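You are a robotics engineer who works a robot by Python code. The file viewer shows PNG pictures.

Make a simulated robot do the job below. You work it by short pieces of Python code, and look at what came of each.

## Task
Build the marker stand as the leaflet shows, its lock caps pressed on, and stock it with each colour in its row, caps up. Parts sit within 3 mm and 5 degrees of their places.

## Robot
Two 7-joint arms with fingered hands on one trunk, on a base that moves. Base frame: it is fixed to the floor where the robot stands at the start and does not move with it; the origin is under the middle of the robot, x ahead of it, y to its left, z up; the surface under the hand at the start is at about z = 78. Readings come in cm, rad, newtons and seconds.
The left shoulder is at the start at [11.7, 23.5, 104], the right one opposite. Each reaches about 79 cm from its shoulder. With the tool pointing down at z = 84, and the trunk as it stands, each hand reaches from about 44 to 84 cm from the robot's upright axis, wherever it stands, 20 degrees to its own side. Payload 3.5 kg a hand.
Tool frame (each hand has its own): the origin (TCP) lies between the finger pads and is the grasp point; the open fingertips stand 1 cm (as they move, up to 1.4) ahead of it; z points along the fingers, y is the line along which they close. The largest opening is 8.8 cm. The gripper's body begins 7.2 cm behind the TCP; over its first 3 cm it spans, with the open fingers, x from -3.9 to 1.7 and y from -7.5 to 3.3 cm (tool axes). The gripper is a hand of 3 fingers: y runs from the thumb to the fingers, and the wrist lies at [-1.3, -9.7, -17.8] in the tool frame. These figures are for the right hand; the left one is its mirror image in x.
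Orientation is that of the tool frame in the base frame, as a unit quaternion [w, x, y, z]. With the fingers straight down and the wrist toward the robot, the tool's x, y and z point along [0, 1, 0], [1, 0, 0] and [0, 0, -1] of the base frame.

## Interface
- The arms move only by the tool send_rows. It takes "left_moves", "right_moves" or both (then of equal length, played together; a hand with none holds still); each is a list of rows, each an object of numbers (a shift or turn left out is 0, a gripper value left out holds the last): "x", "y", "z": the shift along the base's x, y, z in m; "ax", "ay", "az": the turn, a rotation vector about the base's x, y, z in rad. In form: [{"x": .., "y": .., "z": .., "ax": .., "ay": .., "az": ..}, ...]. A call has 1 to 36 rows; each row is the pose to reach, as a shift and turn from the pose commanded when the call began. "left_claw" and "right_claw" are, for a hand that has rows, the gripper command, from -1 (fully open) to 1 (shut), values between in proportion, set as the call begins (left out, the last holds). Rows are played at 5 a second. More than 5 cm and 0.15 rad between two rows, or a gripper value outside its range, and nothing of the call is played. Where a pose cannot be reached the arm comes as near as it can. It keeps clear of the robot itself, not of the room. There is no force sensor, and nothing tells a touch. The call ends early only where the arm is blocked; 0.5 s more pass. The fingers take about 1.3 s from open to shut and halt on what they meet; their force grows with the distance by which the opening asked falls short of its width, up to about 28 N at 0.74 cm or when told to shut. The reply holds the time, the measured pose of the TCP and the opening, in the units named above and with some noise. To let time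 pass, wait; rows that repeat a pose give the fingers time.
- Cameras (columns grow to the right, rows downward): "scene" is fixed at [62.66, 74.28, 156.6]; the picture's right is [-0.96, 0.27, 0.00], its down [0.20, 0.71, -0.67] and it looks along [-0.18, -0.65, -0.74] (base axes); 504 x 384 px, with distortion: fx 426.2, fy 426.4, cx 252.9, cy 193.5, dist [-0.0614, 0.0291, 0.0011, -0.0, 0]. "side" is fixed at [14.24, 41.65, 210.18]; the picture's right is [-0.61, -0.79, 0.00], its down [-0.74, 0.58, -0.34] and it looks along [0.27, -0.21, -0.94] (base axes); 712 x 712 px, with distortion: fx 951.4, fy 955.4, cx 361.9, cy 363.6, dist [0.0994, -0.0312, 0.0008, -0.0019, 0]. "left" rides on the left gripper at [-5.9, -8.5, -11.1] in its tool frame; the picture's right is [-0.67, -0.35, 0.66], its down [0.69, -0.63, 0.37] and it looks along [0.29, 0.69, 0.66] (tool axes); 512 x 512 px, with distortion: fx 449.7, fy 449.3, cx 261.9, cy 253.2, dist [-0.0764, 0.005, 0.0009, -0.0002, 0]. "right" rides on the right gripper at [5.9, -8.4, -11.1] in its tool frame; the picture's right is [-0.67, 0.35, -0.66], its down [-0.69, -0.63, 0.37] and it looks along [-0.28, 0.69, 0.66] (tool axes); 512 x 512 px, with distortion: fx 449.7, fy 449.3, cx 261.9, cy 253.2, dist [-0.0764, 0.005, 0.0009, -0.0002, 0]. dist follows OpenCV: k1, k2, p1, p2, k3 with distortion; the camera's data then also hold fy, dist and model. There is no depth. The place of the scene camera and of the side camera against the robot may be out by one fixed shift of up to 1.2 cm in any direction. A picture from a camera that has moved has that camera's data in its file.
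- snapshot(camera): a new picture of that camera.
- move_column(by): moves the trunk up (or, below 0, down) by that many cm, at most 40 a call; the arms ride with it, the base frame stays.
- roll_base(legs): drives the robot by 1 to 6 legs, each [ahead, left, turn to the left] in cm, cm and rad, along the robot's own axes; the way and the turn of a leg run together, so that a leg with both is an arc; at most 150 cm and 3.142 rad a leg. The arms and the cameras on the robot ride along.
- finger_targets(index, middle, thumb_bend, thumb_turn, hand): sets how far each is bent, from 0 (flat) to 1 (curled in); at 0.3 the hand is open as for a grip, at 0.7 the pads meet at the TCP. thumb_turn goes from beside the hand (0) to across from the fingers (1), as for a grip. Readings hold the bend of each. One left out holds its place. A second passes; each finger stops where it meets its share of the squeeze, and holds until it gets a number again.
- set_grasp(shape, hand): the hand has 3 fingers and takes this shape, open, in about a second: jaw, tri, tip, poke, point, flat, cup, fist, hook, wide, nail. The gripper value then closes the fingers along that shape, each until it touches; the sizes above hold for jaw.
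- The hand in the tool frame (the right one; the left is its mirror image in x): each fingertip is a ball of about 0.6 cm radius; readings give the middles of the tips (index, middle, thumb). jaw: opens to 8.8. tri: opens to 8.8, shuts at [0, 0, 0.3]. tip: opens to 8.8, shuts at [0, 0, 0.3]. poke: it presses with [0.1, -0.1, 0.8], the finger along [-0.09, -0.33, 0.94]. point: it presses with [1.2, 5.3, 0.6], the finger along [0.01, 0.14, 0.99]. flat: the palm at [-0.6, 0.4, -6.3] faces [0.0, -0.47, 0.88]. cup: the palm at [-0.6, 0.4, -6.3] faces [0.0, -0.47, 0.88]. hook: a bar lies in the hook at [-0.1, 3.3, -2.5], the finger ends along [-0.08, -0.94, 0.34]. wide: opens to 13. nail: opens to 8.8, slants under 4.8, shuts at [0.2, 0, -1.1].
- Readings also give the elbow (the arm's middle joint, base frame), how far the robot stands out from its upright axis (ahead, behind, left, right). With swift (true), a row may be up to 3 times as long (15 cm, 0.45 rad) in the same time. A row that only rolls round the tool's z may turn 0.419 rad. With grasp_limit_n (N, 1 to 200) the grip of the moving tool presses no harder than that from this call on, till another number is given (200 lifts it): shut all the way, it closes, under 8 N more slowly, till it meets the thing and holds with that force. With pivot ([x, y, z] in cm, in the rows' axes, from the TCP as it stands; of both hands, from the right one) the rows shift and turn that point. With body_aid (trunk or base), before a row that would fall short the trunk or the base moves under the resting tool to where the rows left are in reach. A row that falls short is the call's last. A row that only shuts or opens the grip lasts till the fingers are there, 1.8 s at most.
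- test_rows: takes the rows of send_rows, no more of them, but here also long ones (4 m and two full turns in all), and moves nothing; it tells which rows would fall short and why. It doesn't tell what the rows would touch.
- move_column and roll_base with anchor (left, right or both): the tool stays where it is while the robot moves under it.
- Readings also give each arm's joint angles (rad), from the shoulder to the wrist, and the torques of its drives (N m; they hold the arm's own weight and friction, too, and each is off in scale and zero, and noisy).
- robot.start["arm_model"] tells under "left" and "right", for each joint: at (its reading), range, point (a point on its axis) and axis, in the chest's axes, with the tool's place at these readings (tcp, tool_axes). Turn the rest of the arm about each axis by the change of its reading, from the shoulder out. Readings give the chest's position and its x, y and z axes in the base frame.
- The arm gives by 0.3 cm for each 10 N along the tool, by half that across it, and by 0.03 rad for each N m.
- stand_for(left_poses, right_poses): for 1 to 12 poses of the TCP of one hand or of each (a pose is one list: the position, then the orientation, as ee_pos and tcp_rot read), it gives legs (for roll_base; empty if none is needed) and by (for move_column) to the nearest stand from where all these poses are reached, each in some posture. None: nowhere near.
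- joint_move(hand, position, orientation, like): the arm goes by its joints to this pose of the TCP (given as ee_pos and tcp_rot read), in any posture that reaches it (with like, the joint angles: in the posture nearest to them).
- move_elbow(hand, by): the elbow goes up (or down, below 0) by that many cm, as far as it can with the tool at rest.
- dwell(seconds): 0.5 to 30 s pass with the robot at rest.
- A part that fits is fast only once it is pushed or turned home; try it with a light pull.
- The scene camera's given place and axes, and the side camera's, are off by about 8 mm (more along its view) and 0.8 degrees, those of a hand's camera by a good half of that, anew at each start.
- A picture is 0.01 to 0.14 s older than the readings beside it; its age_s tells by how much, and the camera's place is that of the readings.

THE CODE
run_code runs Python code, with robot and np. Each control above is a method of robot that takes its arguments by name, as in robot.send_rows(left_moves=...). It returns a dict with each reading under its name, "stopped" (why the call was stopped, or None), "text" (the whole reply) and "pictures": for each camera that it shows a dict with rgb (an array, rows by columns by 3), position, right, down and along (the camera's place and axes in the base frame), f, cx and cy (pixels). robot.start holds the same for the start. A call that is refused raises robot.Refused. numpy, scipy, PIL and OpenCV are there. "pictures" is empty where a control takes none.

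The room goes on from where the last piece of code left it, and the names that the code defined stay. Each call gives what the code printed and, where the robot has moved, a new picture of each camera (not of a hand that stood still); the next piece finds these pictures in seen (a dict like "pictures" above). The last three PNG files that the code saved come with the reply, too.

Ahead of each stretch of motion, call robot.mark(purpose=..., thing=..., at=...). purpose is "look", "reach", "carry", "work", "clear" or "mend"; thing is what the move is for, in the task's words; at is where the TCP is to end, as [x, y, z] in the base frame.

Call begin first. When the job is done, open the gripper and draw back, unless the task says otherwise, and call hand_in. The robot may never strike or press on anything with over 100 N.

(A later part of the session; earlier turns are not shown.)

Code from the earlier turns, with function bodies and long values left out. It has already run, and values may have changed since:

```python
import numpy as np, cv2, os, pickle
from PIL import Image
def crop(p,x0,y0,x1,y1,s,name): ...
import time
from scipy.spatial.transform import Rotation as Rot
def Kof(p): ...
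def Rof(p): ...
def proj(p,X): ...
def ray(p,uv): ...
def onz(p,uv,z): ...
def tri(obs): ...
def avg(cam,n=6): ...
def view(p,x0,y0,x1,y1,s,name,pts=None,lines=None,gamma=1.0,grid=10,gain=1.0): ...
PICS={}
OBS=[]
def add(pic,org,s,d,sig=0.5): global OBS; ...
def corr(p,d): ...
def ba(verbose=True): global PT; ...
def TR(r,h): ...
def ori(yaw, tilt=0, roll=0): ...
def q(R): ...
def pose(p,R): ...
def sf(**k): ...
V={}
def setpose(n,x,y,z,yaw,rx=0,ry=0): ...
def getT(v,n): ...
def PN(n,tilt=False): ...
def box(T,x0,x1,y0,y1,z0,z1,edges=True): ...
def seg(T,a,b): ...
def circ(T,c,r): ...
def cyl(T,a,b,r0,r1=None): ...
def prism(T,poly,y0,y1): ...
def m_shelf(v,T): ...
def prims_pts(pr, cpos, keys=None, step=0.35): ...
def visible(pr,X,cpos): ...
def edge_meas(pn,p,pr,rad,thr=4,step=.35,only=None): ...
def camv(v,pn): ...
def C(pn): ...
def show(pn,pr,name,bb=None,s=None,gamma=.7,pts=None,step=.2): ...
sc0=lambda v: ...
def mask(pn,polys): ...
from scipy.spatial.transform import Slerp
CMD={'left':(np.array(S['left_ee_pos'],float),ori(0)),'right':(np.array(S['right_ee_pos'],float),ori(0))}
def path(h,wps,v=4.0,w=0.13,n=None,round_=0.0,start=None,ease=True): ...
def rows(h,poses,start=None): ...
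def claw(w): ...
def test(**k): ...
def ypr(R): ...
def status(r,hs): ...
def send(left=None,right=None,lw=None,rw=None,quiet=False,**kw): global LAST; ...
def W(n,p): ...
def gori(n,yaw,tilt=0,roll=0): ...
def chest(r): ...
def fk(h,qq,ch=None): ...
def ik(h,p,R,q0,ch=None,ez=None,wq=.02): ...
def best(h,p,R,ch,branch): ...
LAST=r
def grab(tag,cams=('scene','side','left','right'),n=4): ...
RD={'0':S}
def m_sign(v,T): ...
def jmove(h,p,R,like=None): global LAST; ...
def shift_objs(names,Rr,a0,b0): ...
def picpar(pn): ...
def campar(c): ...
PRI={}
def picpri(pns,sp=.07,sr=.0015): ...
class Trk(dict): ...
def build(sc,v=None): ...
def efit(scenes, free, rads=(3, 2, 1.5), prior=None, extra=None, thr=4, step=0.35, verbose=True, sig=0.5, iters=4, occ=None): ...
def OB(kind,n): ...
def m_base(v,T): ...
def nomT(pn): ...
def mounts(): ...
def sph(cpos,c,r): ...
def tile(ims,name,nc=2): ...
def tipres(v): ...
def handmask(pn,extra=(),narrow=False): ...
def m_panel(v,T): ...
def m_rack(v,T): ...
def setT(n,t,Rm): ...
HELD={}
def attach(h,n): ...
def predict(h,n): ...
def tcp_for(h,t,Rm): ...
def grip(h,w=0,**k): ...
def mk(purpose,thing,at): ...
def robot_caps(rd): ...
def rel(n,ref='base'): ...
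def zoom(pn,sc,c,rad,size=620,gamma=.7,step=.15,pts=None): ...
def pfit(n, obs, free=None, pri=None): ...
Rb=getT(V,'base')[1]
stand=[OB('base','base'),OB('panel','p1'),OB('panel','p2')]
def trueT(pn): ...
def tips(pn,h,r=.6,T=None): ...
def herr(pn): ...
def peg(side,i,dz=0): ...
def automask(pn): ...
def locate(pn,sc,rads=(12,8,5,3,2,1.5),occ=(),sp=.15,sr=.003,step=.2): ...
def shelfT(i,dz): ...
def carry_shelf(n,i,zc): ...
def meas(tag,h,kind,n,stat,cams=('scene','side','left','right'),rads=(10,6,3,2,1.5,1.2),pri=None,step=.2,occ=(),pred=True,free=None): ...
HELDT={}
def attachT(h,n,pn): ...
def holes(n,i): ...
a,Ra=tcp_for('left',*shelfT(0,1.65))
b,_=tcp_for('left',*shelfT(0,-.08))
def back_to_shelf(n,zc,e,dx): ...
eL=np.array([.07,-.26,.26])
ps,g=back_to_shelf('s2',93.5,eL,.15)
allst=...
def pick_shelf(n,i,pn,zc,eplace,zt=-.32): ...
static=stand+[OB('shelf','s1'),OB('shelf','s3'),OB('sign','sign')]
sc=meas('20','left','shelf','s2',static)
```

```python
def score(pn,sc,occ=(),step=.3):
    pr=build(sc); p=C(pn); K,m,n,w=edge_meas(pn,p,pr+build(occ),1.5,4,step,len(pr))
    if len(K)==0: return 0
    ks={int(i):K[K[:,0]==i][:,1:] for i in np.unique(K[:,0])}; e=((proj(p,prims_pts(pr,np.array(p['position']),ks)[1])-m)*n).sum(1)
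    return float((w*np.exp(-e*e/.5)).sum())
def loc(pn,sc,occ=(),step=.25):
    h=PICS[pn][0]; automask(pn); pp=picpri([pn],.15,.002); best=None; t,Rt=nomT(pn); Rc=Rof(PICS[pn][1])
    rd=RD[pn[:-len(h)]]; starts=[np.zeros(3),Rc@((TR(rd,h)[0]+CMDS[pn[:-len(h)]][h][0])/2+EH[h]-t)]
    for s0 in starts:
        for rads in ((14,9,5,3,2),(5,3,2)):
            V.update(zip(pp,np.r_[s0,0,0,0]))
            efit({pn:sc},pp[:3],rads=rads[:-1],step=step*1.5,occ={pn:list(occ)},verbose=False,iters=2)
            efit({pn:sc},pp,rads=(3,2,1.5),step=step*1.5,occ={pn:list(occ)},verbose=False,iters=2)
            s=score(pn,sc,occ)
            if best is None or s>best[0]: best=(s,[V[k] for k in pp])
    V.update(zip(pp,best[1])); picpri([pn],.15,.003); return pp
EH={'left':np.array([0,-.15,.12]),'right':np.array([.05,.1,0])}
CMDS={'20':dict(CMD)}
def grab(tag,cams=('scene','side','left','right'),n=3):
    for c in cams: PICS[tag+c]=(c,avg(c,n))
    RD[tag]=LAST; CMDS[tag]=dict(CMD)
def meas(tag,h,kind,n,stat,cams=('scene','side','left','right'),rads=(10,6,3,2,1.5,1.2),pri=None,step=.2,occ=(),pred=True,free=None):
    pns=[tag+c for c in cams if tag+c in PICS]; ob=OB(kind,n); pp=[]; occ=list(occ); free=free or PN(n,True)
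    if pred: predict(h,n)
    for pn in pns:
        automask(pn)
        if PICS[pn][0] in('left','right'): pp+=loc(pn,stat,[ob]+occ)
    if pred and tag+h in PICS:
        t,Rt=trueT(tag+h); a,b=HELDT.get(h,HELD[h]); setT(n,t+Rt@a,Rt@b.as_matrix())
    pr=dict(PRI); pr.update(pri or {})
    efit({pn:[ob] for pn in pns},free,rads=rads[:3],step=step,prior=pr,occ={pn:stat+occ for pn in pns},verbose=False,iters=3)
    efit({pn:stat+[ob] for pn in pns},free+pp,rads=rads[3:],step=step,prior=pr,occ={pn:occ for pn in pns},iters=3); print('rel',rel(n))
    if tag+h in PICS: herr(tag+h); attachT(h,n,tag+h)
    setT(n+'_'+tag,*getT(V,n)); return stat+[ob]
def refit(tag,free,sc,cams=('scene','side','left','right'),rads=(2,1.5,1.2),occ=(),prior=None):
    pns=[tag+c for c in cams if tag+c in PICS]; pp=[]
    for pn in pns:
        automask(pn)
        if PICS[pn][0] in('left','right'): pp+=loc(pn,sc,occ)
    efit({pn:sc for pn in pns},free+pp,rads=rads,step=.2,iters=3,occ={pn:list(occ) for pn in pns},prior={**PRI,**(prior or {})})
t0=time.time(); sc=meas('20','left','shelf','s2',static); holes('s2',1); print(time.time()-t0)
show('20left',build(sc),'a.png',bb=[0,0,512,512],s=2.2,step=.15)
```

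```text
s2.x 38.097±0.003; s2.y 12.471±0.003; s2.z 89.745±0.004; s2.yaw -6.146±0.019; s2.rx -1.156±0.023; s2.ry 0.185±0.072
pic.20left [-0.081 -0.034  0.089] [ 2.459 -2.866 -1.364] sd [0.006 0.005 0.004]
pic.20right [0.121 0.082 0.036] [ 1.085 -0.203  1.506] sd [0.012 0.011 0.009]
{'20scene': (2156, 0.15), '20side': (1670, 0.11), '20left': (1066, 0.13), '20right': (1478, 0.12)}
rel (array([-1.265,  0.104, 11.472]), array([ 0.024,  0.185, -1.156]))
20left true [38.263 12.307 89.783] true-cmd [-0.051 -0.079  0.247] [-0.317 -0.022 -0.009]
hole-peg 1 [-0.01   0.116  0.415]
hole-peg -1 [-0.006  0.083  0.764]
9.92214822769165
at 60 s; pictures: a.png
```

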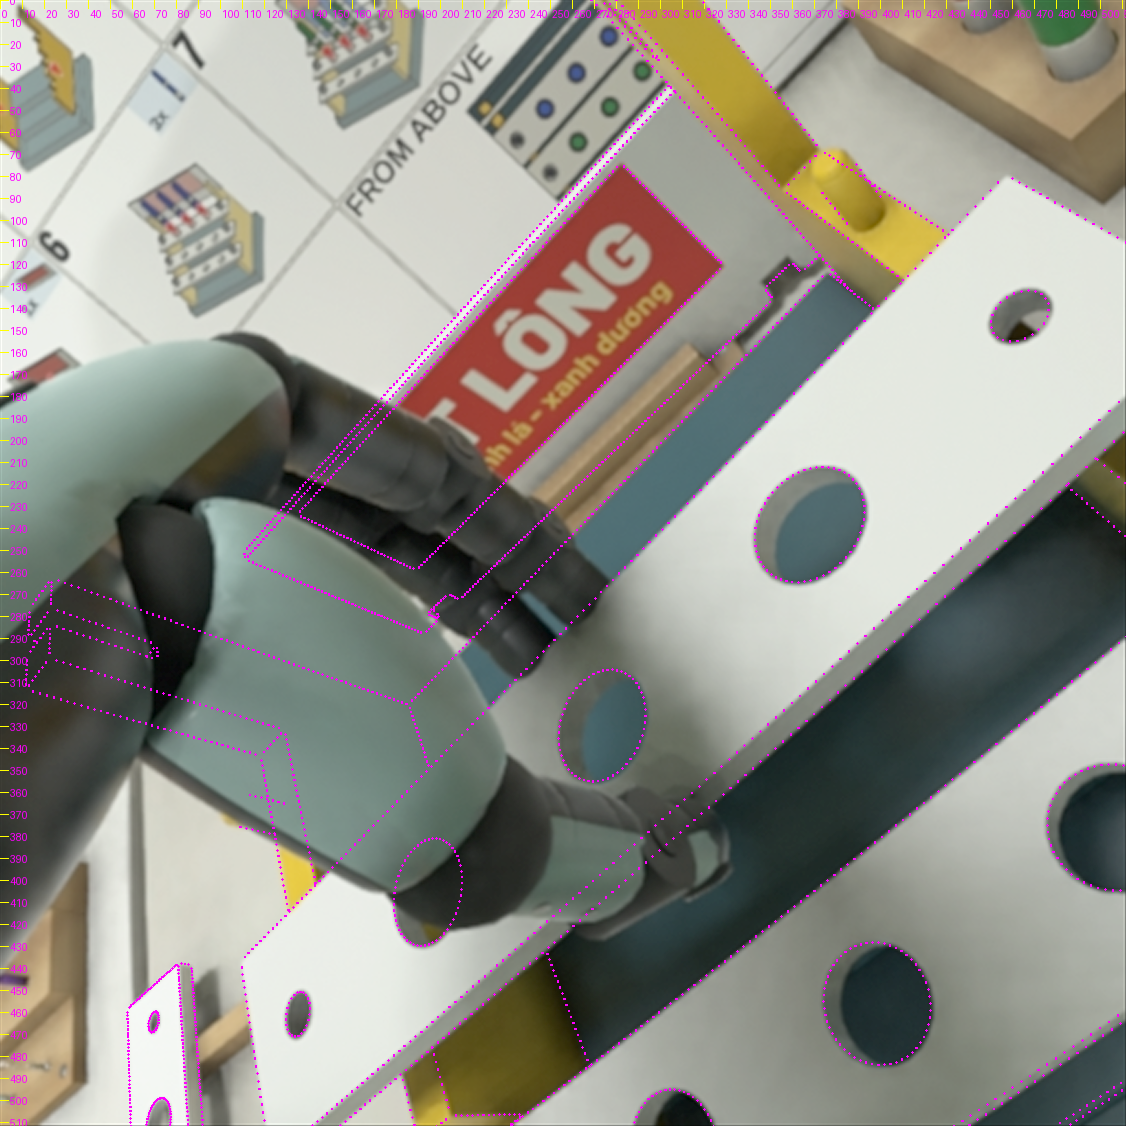

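```python
attach('left','s2')
a,Ra=tcp_for('left',*shelfT(1,1.8)); b,_=tcp_for('left',*shelfT(1,-.1))
r=send(left=path('left',[(a,Ra)],n=2)+path('left',[(b,Ra)],n=5,start=(a,Ra))); grab('21')
sc=meas('21','left','shelf','s2',static); holes('s2',1)
```

```text
left t=61.8 [38.14 12.27 87.7 ] err [-0.17  -0.009  0.354] [ 0.14  0.17 -0.02] w 3.4 tips [[-0.45, 2.21, 0.46], [0.91, 2.27, 0.2], [0.03, -2.56, 0.29]] 
   q [1.716, 0.778, -1.199, 2.098, 1.593, -1.984, 2.194] tq [12.35, 2.33, 4.24, -0.48, -0.02, 0.01, 0.04] elb [28.97, 42.89, 104.71]
s2.x 38.144±0.003; s2.y 12.386±0.003; s2.z 87.690±0.004; s2.yaw -6.249±0.020; s2.rx 0.025±0.024; s2.ry 0.152±0.074
pic.21left [-0.205  0.037 -0.113] [2.254 0.428 0.531] sd [0.005 0.004 0.003]
pic.21right [0.182 0.094 0.038] [ 1.122 -1.282  1.166] sd [0.013 0.013 0.01 ]
{'21scene': (2147, 0.15), '21side': (1670, 0.13), '21left': (1051, 0.13), '21right': (1348, 0.13)}
rel (array([-1.208,  0.024,  9.417]), array([-0.078,  0.152,  0.025]))
21left true [38.299 12.223 87.68 ] true-cmd [-0.011 -0.056  0.334] [ 0.095  0.153 -0.147]
hole-peg 1 [ 0.062  0.05  -1.466]
hole-peg -1 [ 0.035  0.014 -1.465]
at 62 s; pictures: scene, left, side
```

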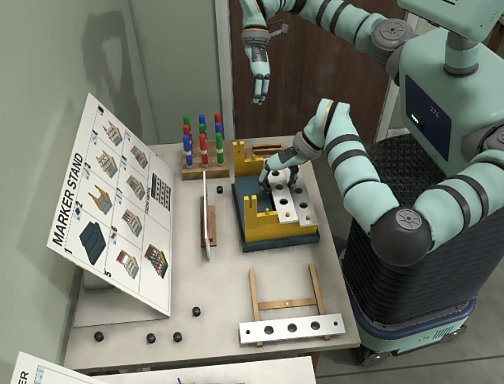

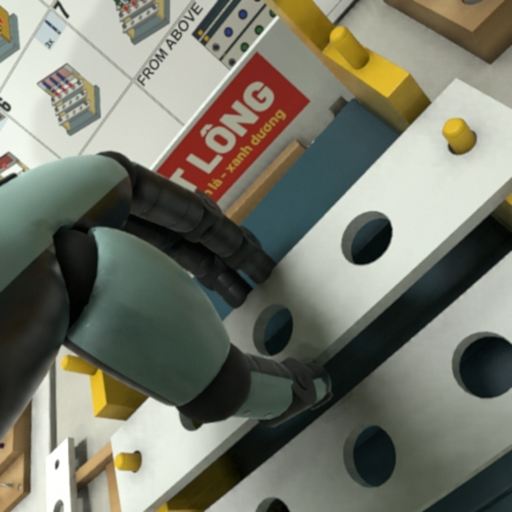

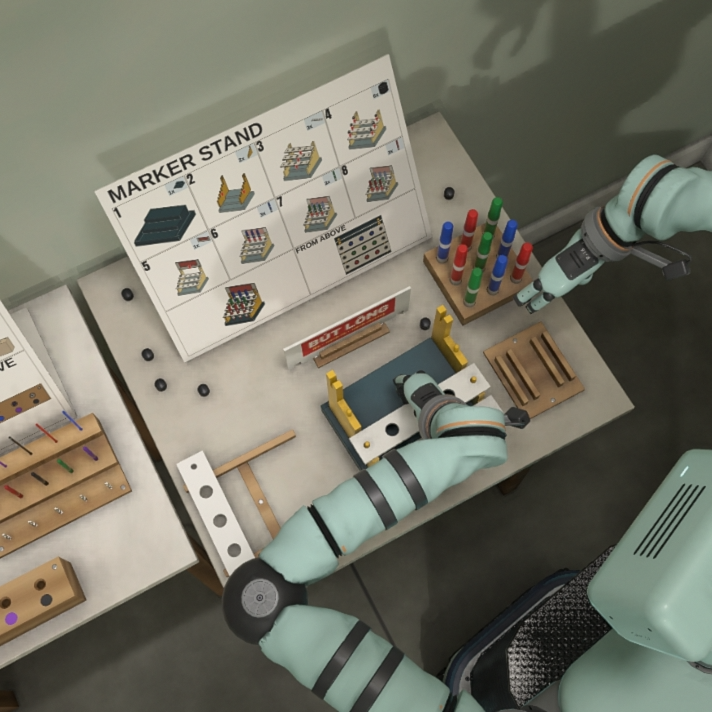

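```python
for nm,o in dict(standNR=[('2side',(131,491)),('1left',(346,297))],standFR=[('2side',(95,413)),('1left',(303,216))],refill=[('2side',(63,412)),('1left',(245,206))],refill2=[('2side',(84,448)),('1left',(277,247))],block=[('2side',(62,557)),('4right',(289,89))],
   lfTL=[('2side',(95.5,191.5)),('0left',(191,51))],lfTR=[('2side',(388.5,54.5)),('1scene',(90,93))],lfBL=[('2side',(184,361.8)),('1scene',(169.8,316.2)),('0left',(390,265.5))],lfBR=[('2side',(430.5,238)),('1right',(250.5,321))],nbTR=[('2side',(0,302)),('1left',(131,56))],nbTR2=[('1scene',(20,352)),('1left',(131,56))],nbBR=[('2side',(67,421)),('1left',(288,227))]).items():
    print(nm,*tri([(C(pn),np.array(uv,float)) for pn,uv in o]))
print(onz(C('1scene'),(74,326.5),78.3),onz(C('1scene'),(169,317),78.3))
for k in ['cap%d'%i for i in range(1,7)]: print(k,*tri([(C(o[0]),o[2]) for o in OBS if o[1]==k]))
tile([view(PICS['11right'][1],165,450,225,510,10,None,gamma=.45),view(PICS['14right'][1],160,335,215,390,11,None,gamma=.45),view(PICS['0left'][1],390,275,440,325,12,None,gamma=.45),view(PICS['12right'][1],170,460,230,512,10,None,gamma=.45)],'a.png')
```

```text
standNR [56.046 48.757 78.202] [array([-0.1,  0.2]), array([ 0.1, -0.2])]
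standFR [67.279 46.448 81.286] [array([-0.3,  0.4]), array([ 0.2, -0.4])]
refill [66.337 49.152 89.932] [array([-0.,  0.]), array([ 0., -0.])]
refill2 [62.247 49.966 85.755] [array([-0.1,  0.2]), array([ 0.1, -0.3])]
block [50.673 60.867 79.419] [array([11.3, 20.8]), array([18.6, 18.8])]
lfTL [ 81.452  29.895 104.517] [array([-0.3,  0.3]), array([ 0.2, -0.5])]
lfTR [ 74.782 -11.208 104.361] [array([0.4, 1.4]), array([-0.8, -0.4])]
lfBL [66.853 32.33  78.877] [array([0.3, 0.2]), array([0.1, 0.2]), array([-0.3, -0.6])]
lfBR [59.84  -8.274 79.685] [array([ 0.8, -0.4]), array([-0.8, -0.8])]
nbTR [ 74.628  45.597 106.967] [array([ 6.1, -5.7]), array([-4.7,  8.1])]
nbTR2 [ 84.161  46.198 104.332] [array([0.1, 0.2]), array([-0. , -0.2])]
nbBR [69.646 49.829 79.373] [array([ 1.3, -2. ]), array([-1. ,  2.2])]
[85.558 29.165 78.3  ] [67.091 32.097 78.3  ]
cap1 [80.75  32.851 78.979] [array([0. , 0.2]), array([-0.2, -0.1])]
cap2 [71.074 35.814 78.934] [array([0.1, 0.1]), array([-0.,  0.]), array([-0.1, -0.1])]
cap3 [66.092 36.921 78.975] [array([0.1, 0. ]), array([0.1, 0.1]), array([-0.1, -0.2])]
cap4 [61.667 32.611 78.879] [array([0., 0.]), array([-0. ,  0.1]), array([ 0. , -0.1])]
cap5 [49.899  1.118 78.91 ] [array([-0.1,  0.1]), array([-0., -0.]), array([0.1, 0.1])]
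cap6 [ 64.148 -15.343  79.279] [array([-0.4, -0.2]), array([ 0.3, -0.3])]
at 62 s; pictures: a.png
```

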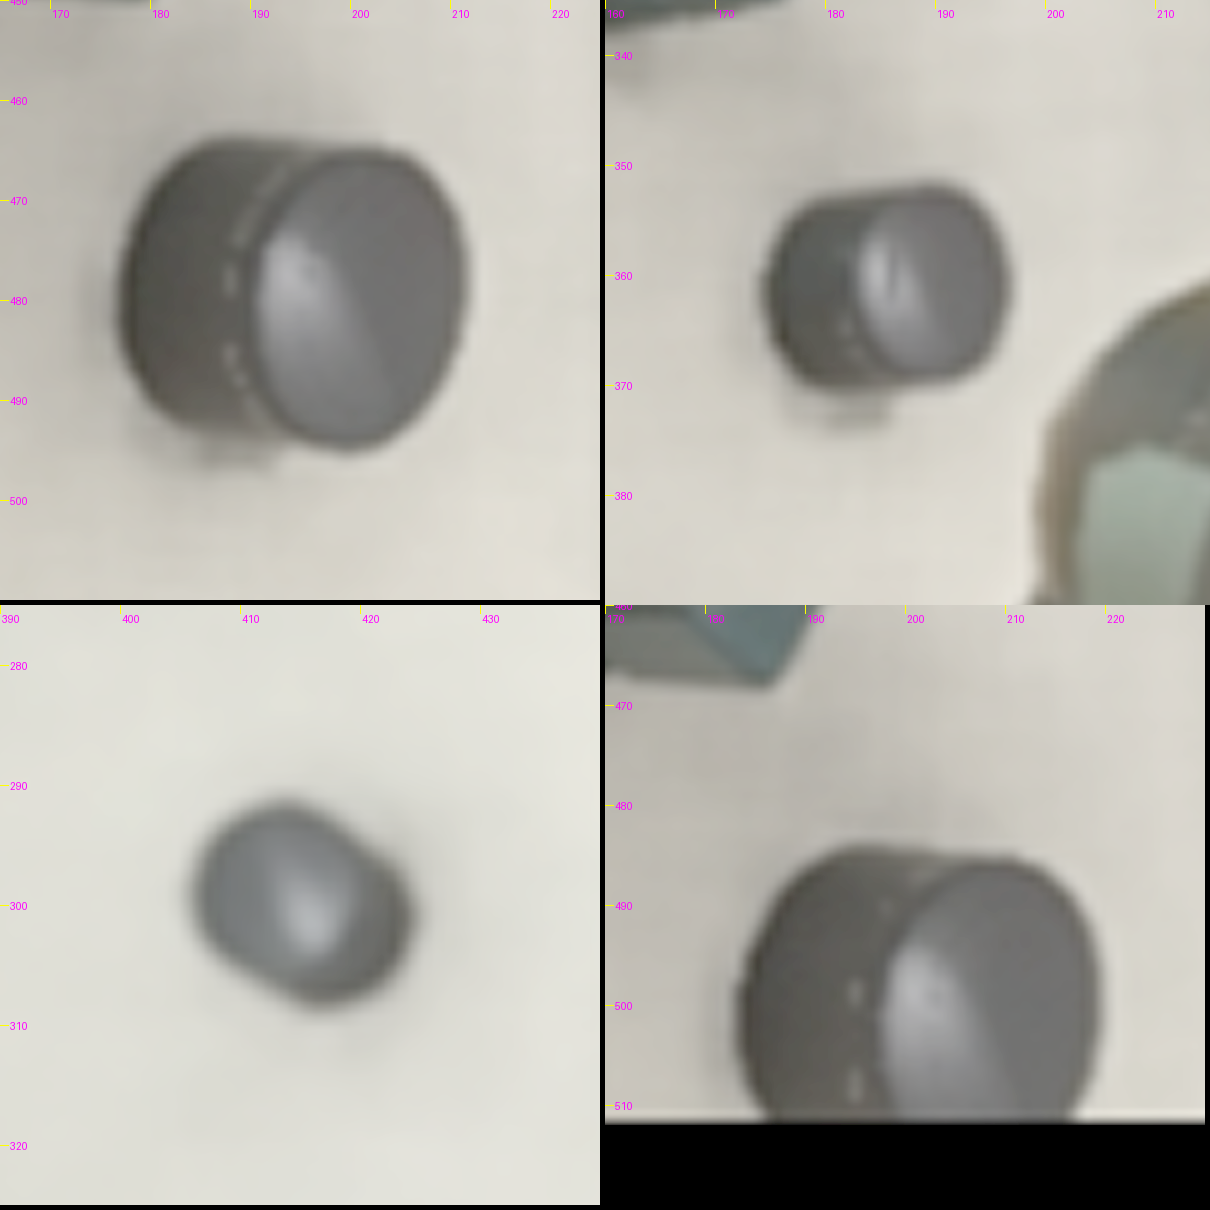

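```python
mk('clear','second shelf',CMD['left'][0]+[0,0,3])
r=send(left=[CMD['left']]*2,lw=5.2,quiet=True)
eL=np.array([-.04,-.34,.27])
ps,g=back_to_shelf('s3',96.5,eL,0); print(len(ps))
if 'every row' in test(left=ps)['text']:
    mk('reach','third shelf',g); r=send(left=ps); grab('22')
    refit('22',PN('p1',True)+PN('p2',True)+PN('s2',True)+PN('s3'),allst); print(rel('p1'),rel('p2'),rel('s2')); e=herr('22left')
    t,R_=trueT('22left'); ts,Rs=getT(V,'s3'); print([Rs.T@(t+R_@np.array(f)-ts) for f in LAST['left_fingertips']])
    view(PICS['1scene'][1],40,230,200,384,7,'a.png',gamma=.7)
```

```text
18
every row is in reach
left fingertips at the last pose, as now bent (base frame): [[43.6, 38.7, 81.9], [45.0, 38.5, 81.8], [45.3, 45.1, 81.9]]
left t=67.3 [44.66 41.79 82.03] err [-0.107 -0.089  0.086] [ 0.11 -0.01  0.03] w 5.25 tips [[-0.49, 3.16, 0.3], [0.88, 3.17, 0.29], [0.03, -3.26, 0.29]] 
   q [1.082, 1.054, -0.445, 1.253, 2.531, -2.101, -0.674] tq [12.71, 8.67, 4.34, 1.45, 0.29, 0.25, 0.08] elb [19.01, 55.26, 95.17]
p1.x 40.217±0.008; p1.y 20.618±0.013; p1.z 79.682±0.006; p1.yaw -6.293±0.067; p1.rx 0.043±0.078; p1.ry 0.038±0.048; p2.x 38.412±0.008; p2.y 3.809±0.015; p2.z 79.679±0.009; p2.yaw -6.369±0.083; p2.rx -0.181±0.095; p2.ry -0.028±0.058; s2.x 38.109±0.003; s2.y 12.365±0.005; s2.z 87.684±0.005; s2.yaw -6.321±0.024; s2.rx -0.040±0.033; s2.ry -0.149±0.168; s3.x 44.729±0.006; s3.y 41.541±0.004; s3.z 79.999±0.012; s3.yaw -100.042±0.020
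pic.22left [-0.273 -0.034  0.144] [ 4.194  1.668 -1.991] sd [0.016 0.015 0.01 ]
pic.22right [ 0.048 -0.073  0.114] [-0.913 -0.386  0.602] sd [0.014 0.012 0.01 ]
{'22scene': (2064, 0.16), '22side': (2492, 0.13), '22left': (759, 0.22), '22right': (2036, 0.11)}
(array([-0.032,  8.432,  1.409]), array([-0.123,  0.038,  0.043])) (array([-0.021, -8.473,  1.406]), array([-0.198, -0.028, -0.181])) (array([-1.241,  0.   ,  9.411]), array([-0.15 , -0.149, -0.04 ]))
22left true [44.644 41.448 82.141] true-cmd [-0.123 -0.431  0.197] [-0.034  0.191 -0.148]
[array([ 3.265, -0.564,  1.848]), array([3.278, 0.806, 1.853]), array([-3.154, -0.031,  1.849])]
at 67 s; pictures: scene, left, side, a.png
```

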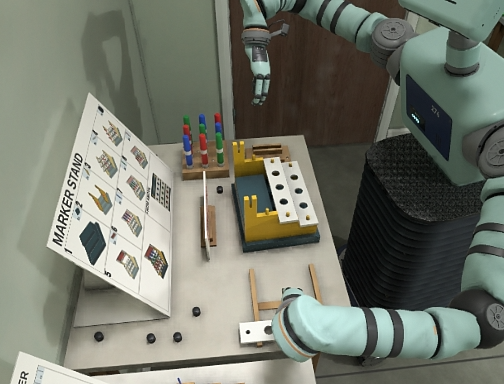

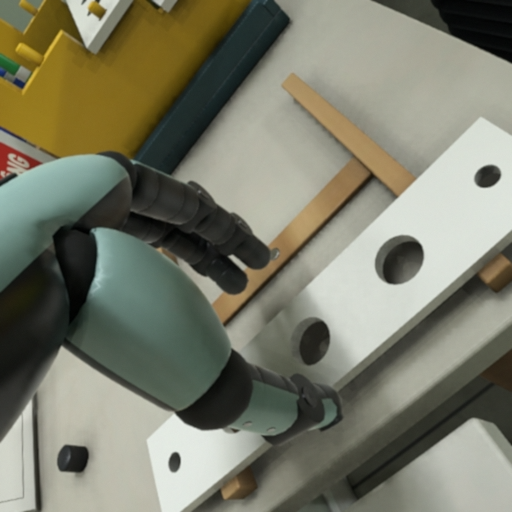

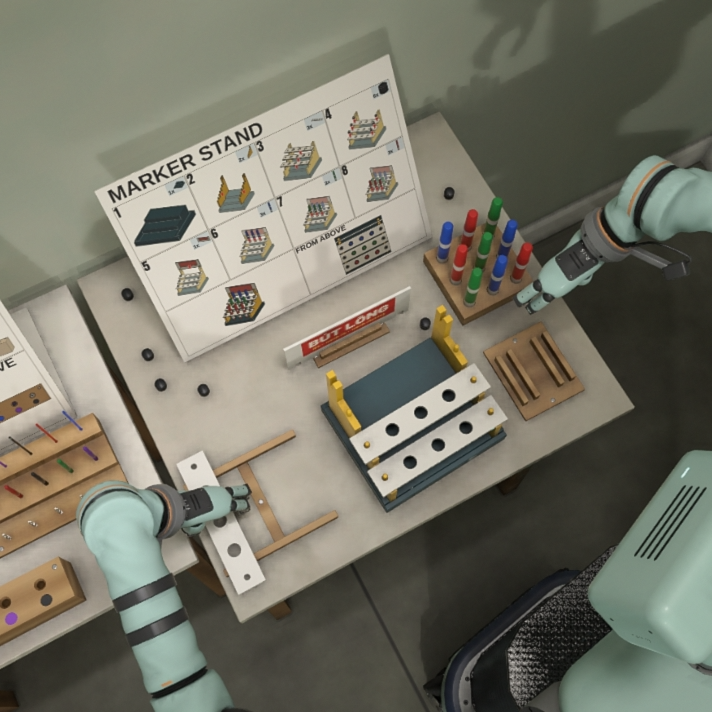

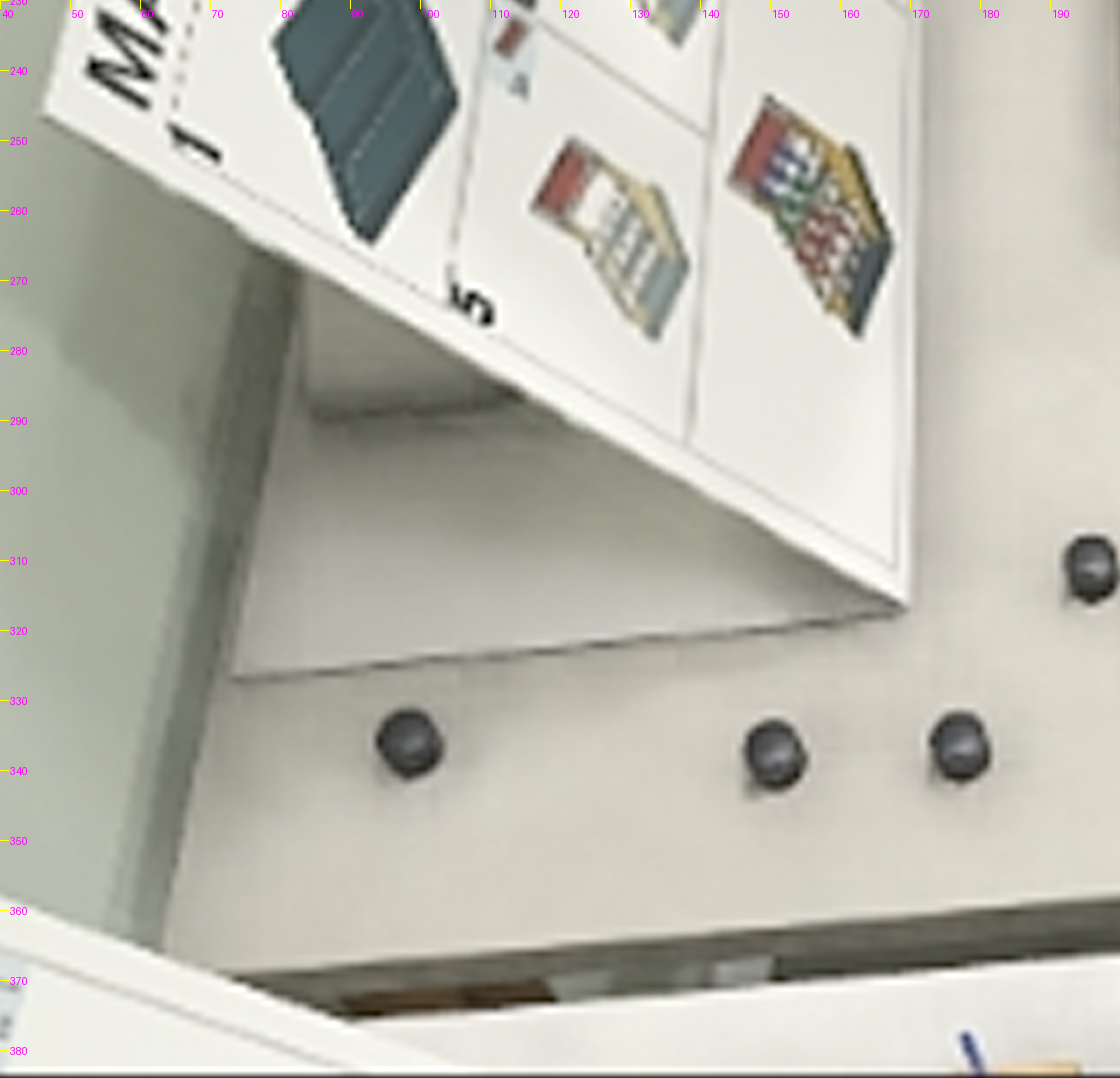

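```python
def carry_shelf(n,i,zc):
    g,R=CMD['left']; hov,Rh=tcp_for('left',*shelfT(i,1.9)); sl=Slerp([0,1],Rot.concatenate([R,Rh])); ex=Rb[:,0]
    hov=hov-.15*ex; up=g.copy(); up[2]=zc; top=hov-2.2*ex; top[2]=zc
    m=g+[0,0,(zc-g[2])*.6]; m[:2]+=(top-up)[:2]*.12
    return path('left',[(g+[0,0,1.6],R,.9),(m,sl(.2),3.3),(up+(top-up)*.45,sl(.55),3.8),(top+(up-top)*.05,Rh,3.5),(hov-.7*ex+[0,0,1],Rh,2.2),(hov,Rh,.8)],round_=.5)
r=pick_shelf('s3',2,'22left',96.2,[-.03,-.05,.25]); grab('23')
static=stand+[OB('shelf','s1'),OB('shelf','s2'),OB('sign','sign')]
sc=meas('23','left','shelf','s3',static); holes('s3',2)
show('23left',build(sc),'a.png',bb=[0,0,512,512],s=2.2,step=.15)
```

```text
left t=70.4 [44.62 41.75 79.98] err [-0.147 -0.129  0.246] [ 0.1  -0.12  0.03] w 3.53 tips [[-0.52, 2.34, 0.34], [0.91, 2.3, 0.2], [-0.03, -2.47, 0.21]] 
   q [1.044, 1.012, -0.408, 1.236, 2.475, -2.1, -0.7] tq [12.38, 8.38, 4.45, 1.52, 0.35, 0.19, 0.07] elb [18.92, 54.67, 93.85]
every row is in reach
left fingertips at the last pose, as now bent (base frame): [[44.7, 11.0, 91.2], [44.8, 12.4, 91.2], [40.0, 12.1, 91.3]]
left t=75.4 [42.51 11.77 91.65] err [-0.003 -0.087  0.374] [-0.21  0.15 -0.03] w 3.38 tips [[-0.51, 2.21, 0.23], [0.9, 2.18, 0.3], [0.09, -2.65, 0.3]] 
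   q [1.754, 0.773, -1.114, 1.93, 1.637, -1.93, 2.012] tq [13.42, 3.53, 5.64, -0.85, -0.4, -0.11, 0.06] elb [28.92, 42.68, 105.73]
s3.x 42.224±0.003; s3.y 11.772±0.003; s3.z 91.533±0.004; s3.yaw -7.134±0.021; s3.rx -1.064±0.027; s3.ry 0.412±0.076
pic.23left [ 0.078 -0.161  0.11 ] [0.608 0.026 0.294] sd [0.007 0.006 0.003]
pic.23right [0.055 0.003 0.049] [-0.864 -0.452  0.066] sd [0.013 0.013 0.01 ]
{'23scene': (1872, 0.15), '23side': (1179, 0.13), '23left': (897, 0.15), '23right': (1595, 0.1)}
rel (array([ 2.914, -0.147, 13.26 ]), array([-0.964,  0.412, -1.064]))
23left true [42.448 11.699 91.558] true-cmd [-0.066 -0.158  0.282] [-0.215  0.069  0.061]
hole-peg 1 [-0.162 -0.128  0.223]
hole-peg -1 [-0.443 -0.155  0.536]
at 75 s; pictures: scene, left, side, a.png
```

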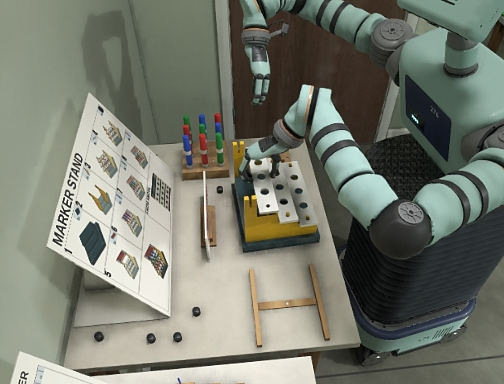

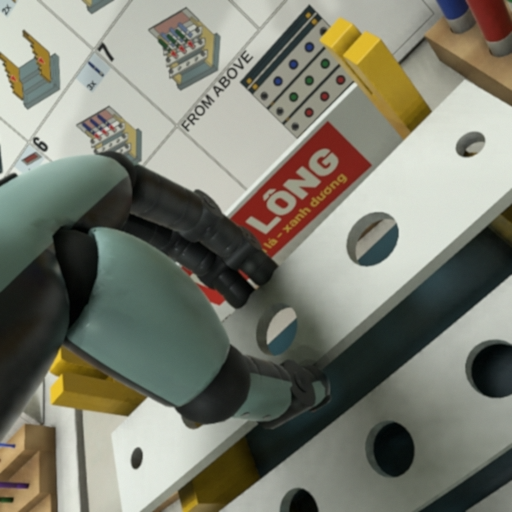

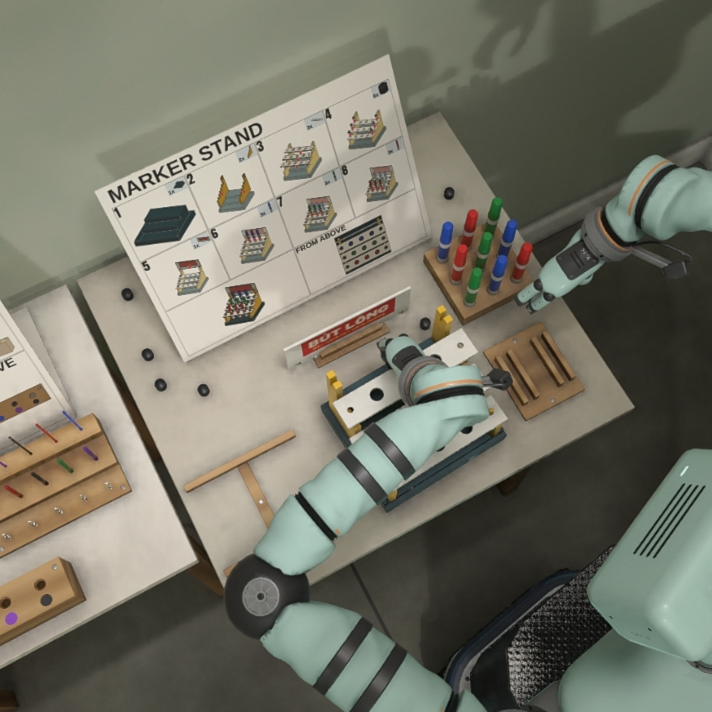

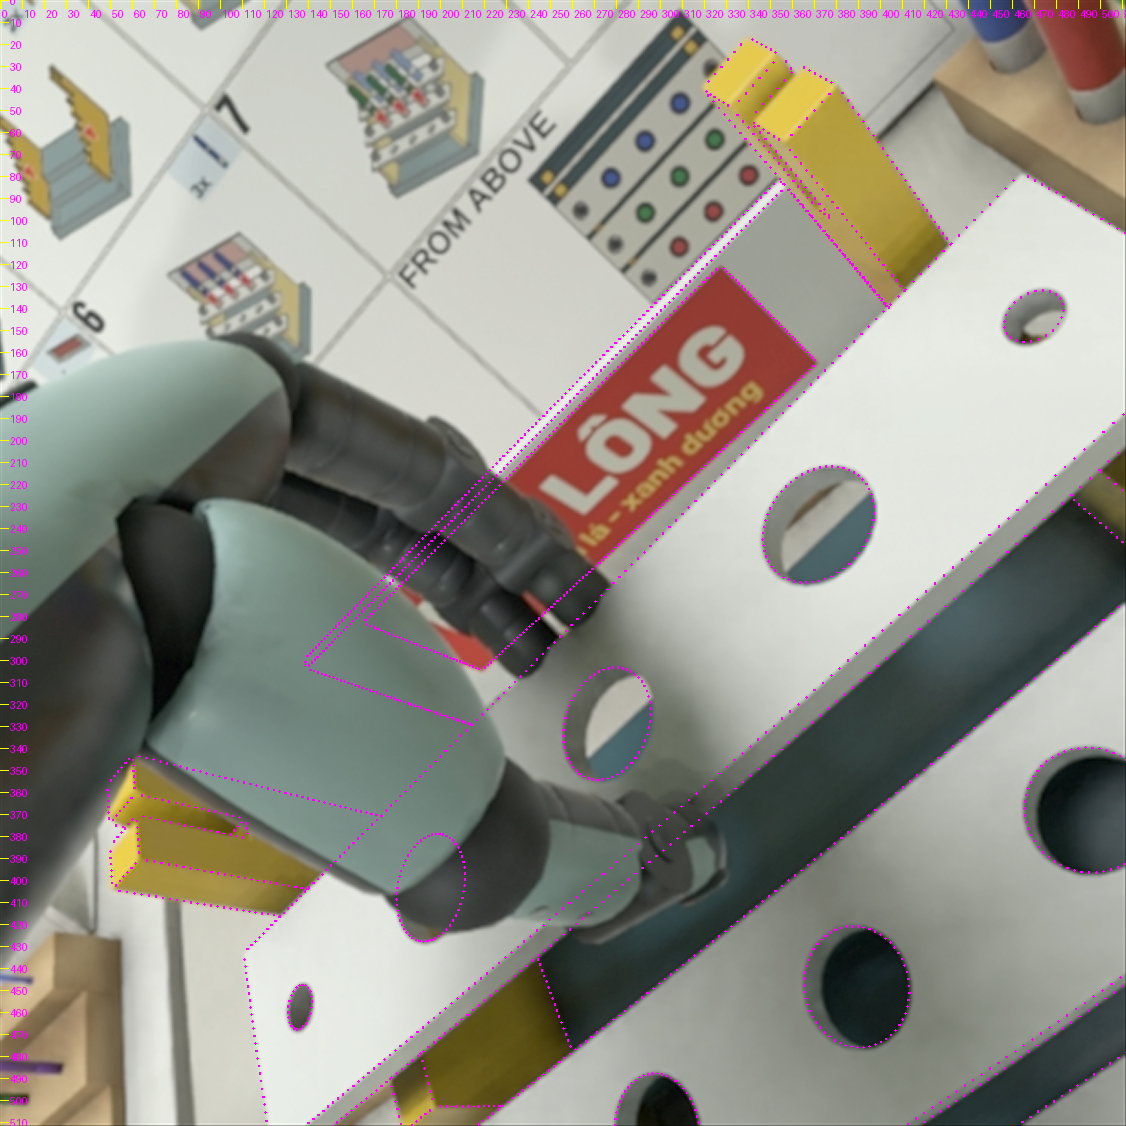

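```python
attach('left','s3')
b,Ra=tcp_for('left',*shelfT(2,1.75))
r=send(left=path('left',[(b,Ra)],n=2)); grab('24')
sc=meas('24','left','shelf','s3',static); holes('s3',2)
err=max(np.linalg.norm((W('s3',[0,s*V['S_a'],-V['S_t']])-peg(s,2,1.5))[:2]) for s in(1,-1)); print(err)
if err<.16:
    attach('left','s3'); a,Ra=tcp_for('left',*shelfT(2,1.65)); b,_=tcp_for('left',*shelfT(2,-.1))
    r=send(left=[(a,Ra)]+path('left',[(b,Ra)],n=5,start=(a,Ra))); grab('25')
    sc=meas('25','left','shelf','s3',static); holes('s3',2)
```

```text
left t=76.3 [42.69 11.9  91.42] err [-0.134 -0.064  0.268] [-0.04  0.05  0.15] w 3.38 tips [[-0.51, 2.21, 0.23], [0.9, 2.18, 0.3], [0.04, -2.65, 0.21]] 
   q [1.766, 0.764, -1.133, 1.923, 1.635, -1.951, 2.037] tq [14.3, 2.57, 5.56, -1.23, -0.33, -0.09, 0.04] elb [28.79, 42.2, 106.16]
s3.x 42.473±0.003; s3.y 11.906±0.003; s3.z 91.370±0.004; s3.yaw -4.417±0.022; s3.rx 0.376±0.028; s3.ry -0.346±0.078
pic.24left [-0.089  0.02   0.003] [ 2.477  0.358 -0.963] sd [0.007 0.006 0.003]
pic.24right [0.088 0.007 0.054] [-0.704 -1.168  0.05 ] sd [0.013 0.013 0.01 ]
{'24scene': (1866, 0.14), '24side': (1176, 0.13), '24left': (858, 0.17), '24right': (1566, 0.11)}
rel (array([ 3.147,  0.013, 13.097]), array([ 1.754, -0.346,  0.376]))
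24left true [42.681 11.888 91.413] true-cmd [-0.144 -0.076  0.261] [-0.076 -0.132  0.12 ]
hole-peg 1 [-0.321  0.046  0.272]
hole-peg -1 [0.198 0.021 0.161]
0.3240743984547596
at 76 s; pictures: scene, side
```

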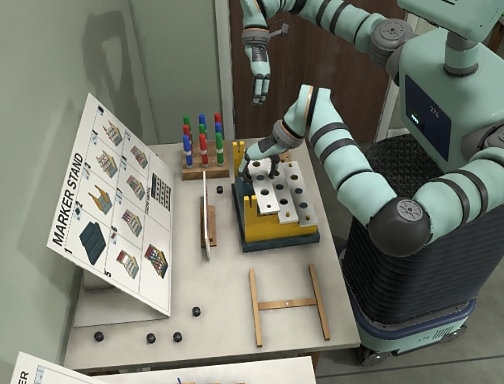

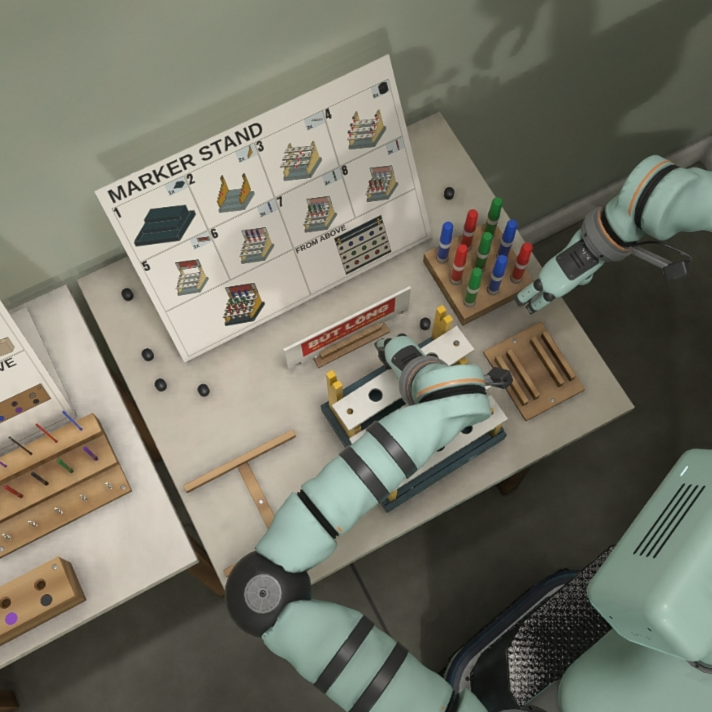

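```python
attach('left','s3')
b,Ra=tcp_for('left',*shelfT(2,1.7))
r=send(left=path('left',[(b,Ra)],n=3)); grab('25')
sc=meas('25','left','shelf','s3',static); holes('s3',2)
err=max(np.linalg.norm((W('s3',[0,s*V['S_a'],-V['S_t']])-peg(s,2,1.5))[:2]) for s in(1,-1)); print(err)
if err<.16:
    attach('left','s3'); a,Ra=tcp_for('left',*shelfT(2,1.55)); b,_=tcp_for('left',*shelfT(2,-.1))
    r=send(left=[(a,Ra)]+path('left',[(b,Ra)],n=5,start=(a,Ra))); grab('26')
    sc=meas('26','left','shelf','s3',static); holes('s3',2)
```

```text
left t=77.2 [42.73 11.86 91.42] err [-0.156 -0.056  0.287] [-0.08 -0.05  0.12] w 3.38 tips [[-0.51, 2.21, 0.23], [0.9, 2.18, 0.3], [0.04, -2.65, 0.21]] 
   q [1.752, 0.768, -1.117, 1.918, 1.625, -1.929, 1.984] tq [13.62, 3.46, 5.58, -1.12, -0.47, -0.08, 0.05] elb [28.72, 42.42, 105.59]
s3.x 42.552±0.003; s3.y 11.807±0.003; s3.z 91.356±0.004; s3.yaw -5.787±0.023; s3.rx -0.012±0.028; s3.ry -0.017±0.077
pic.25left [-0.044  0.003 -0.115] [-1.026 -0.571 -4.725] sd [0.007 0.006 0.003]
pic.25right [0.088 0.005 0.048] [-0.758 -1.143 -0.   ] sd [0.013 0.013 0.01 ]
{'25scene': (1831, 0.14), '25side': (1171, 0.14), '25left': (849, 0.18), '25right': (1574, 0.1)}
rel (array([ 3.236, -0.077, 13.083]), array([ 0.384, -0.017, -0.012]))
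25left true [42.762 11.791 91.395] true-cmd [-0.124 -0.124  0.263] [-0.041 -0.173  0.328]
hole-peg 1 [-0.032 -0.045  0.201]
hole-peg -1 [ 0.082 -0.077  0.204]
0.11200425837252397
left t=78.6 [42.78 12.06 89.59] err [-0.089  0.084  0.26 ] [ 0.07 -0.08 -0.06] w 3.44 tips [[-0.51, 2.21, 0.23], [0.9, 2.18, 0.3], [0.04, -2.65, 0.21]] 
   q [1.712, 0.764, -1.126, 1.929, 1.573, -1.902, 1.97] tq [12.59, 3.11, 4.8, -0.76, -0.31, -0.03, 0.05] elb [28.6, 42.43, 104.8]
s3.x 42.538±0.003; s3.y 11.924±0.003; s3.z 89.682±0.005; s3.yaw -6.618±0.022; s3.rx -0.001±0.030; s3.ry 0.363±0.076
pic.26left [ 0.117 -0.007 -0.069] [-1.984 -3.68  -0.748] sd [0.007 0.006 0.004]
pic.26right [0.063 0.017 0.052] [-0.773 -0.744 -0.033] sd [0.014 0.013 0.01 ]
{'26scene': (1828, 0.15), '26side': (1203, 0.15), '26left': (885, 0.15), '26right': (1523, 0.11)}
rel (array([ 3.21 ,  0.037, 11.409]), array([-0.447,  0.363, -0.001]))
26left true [42.776 11.89  89.684] true-cmd [-0.093 -0.086  0.354] [ 0.202 -0.128  0.05 ]
hole-peg 1 [ 0.06   0.07  -1.471]
hole-peg -1 [-0.071  0.038 -1.472]
at 79 s; pictures: scene, left, side
```

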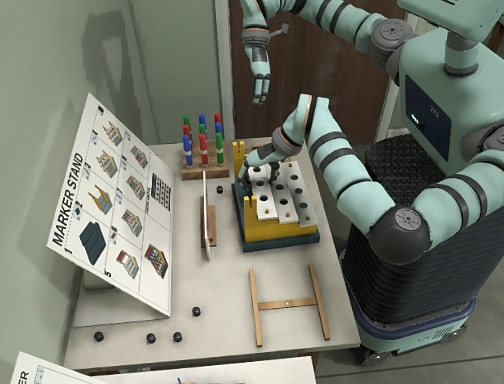

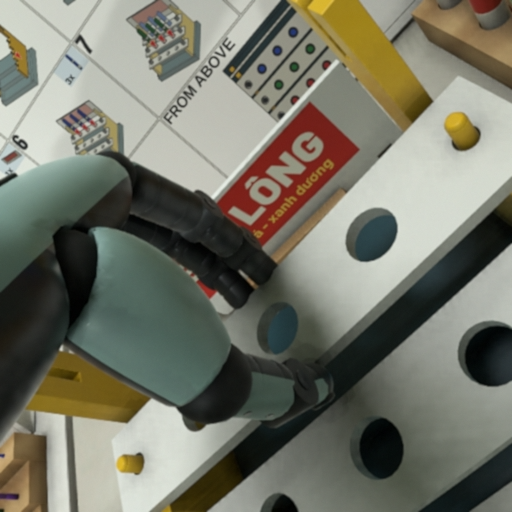

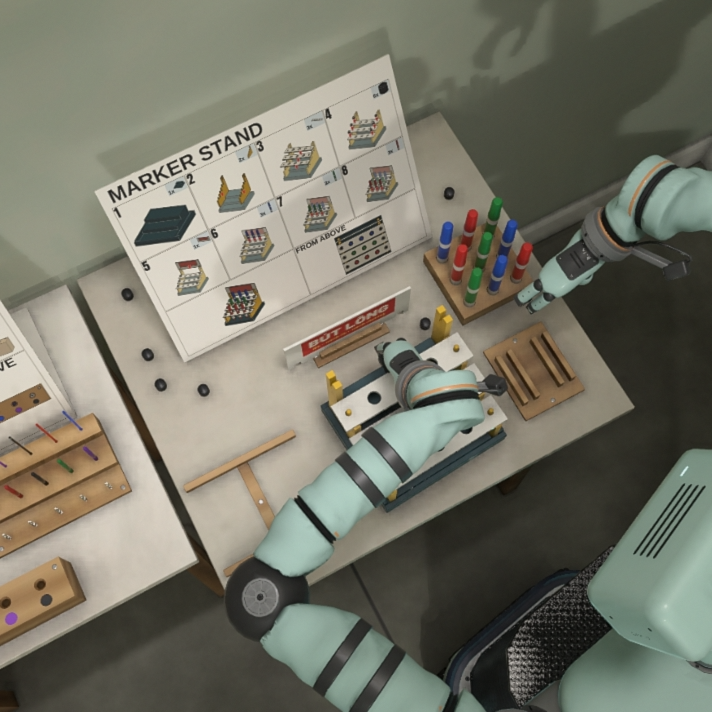

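```python
def toolT(tag,h):
    if tag+h in PICS and 'pic.%s.0'%(tag+h) in V: return trueT(tag+h)
    t,R=TR(RD[tag],h); return t,R.as_matrix()
def hview(pn,h,c=(0,-5,-9),rad=13,size=640,caps=None,gamma=.7):
    tag=pn[:-len(PICS[pn][0])]; t,R=toolT(tag,h); m=np.array([1 if h=='right' else -1,1,1]); p=C(pn); X=t+R@(np.array(c)*m); u=proj(p,X); d=(X-p['position'])@p['along']; r=int(rad*p['f']/d)+1
    bb=[int(u[0])-r,int(u[1])-r,int(u[0])+r,int(u[1])+r]; s=size/(2*r); im=view(p,*bb,s,None,gamma=gamma,grid=20)
    if caps is not None:
        mk_=np.zeros((im.height,im.width),np.uint8)
        for a,b,ra,rb in caps:
            for k in np.linspace(0,1,25):
                Y=t+R@((np.array(a)*(1-k)+np.array(b)*k)*m); uu=(proj(p,Y)-bb[:2])*s; dd=(Y-p['position'])@p['along']
                if dd>3: cv2.circle(mk_,(int(uu[0]),int(uu[1])),int((ra*(1-k)+rb*k)*p['f']/dd*s),1,-1)
        a=np.array(im); cs,_=cv2.findContours(mk_,cv2.RETR_LIST,cv2.CHAIN_APPROX_NONE); cv2.drawContours(a,cs,-1,(255,0,255),1); im=Image.fromarray(a)
    return im
def handcaps(w):
    y=w/2+.6; k=(w-1)/7.8
    o=[((.5,y,.3),(.7,y+.75-.6*k,-1.0),.6,.68),((.7,y+.75-.6*k,-1.0),(.9,y*.62+1.45-.7*k,-2.9),.68,.75),((.9,y*.62+1.45-.7*k,-2.9),(1.1,1.2,-6.6),.78,.85),
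       ((-.9,y,.3),(-1.0,y+.95-.4*k,-.9),.6,.68),((-1.0,y+.95-.4*k,-.9),(-1.1,y*.65+2.15,-2.8),.68,.78),((-1.1,y*.65+2.15,-2.8),(-1.2,1.6,-6.6),.8,.9),
       ((0,-y,.3),(0,-y*.8-1.1,-1.5),.65,.75),((0,-y*.8-1.1,-1.5),(0,-y*.45-2.5,-4.3),.8,1.05),((0,-y*.45-2.5,-4.3),(0,-4.3,-8.7),1.4,1.6),
       ((.3,.3,-7.6),(0,-4.5,-11.3),1.5,1.9),((-1.6,.5,-7.6),(-2.2,-4.5,-11.3),1.5,1.9),
       ((-1.3,-6.2,-13.2),(-1.3,-6.9,-14.1),3.9,3.9),((-1.3,-9.7,-17.8),(-1.3,-9.7,-17.8),5.4,5.4),
       ((2.5,-7,-14),(6.3,-9.2,-12.6),1.0,1.0),((6.1,-9.1,-11.8),(6.1,-9.1,-11.8),1.7,1.7)]
    return o
tile([hview(pn,h,caps=handcaps(RD[pn[:-len(PICS[pn][0])]][h+'_grip_width'])) for pn,h in [('0scene','left'),('1scene','right'),('14scene','right'),('14side','right')]],'a.png')
tile([hview(pn,h,caps=handcaps(RD[pn[:-len(PICS[pn][0])]][h+'_grip_width'])) for pn,h in [('26right','left'),('15right','left'),('1side','right'),('26scene','left')]],'b.png')
```

```text
at 79 s; pictures: a.png, b.png
```

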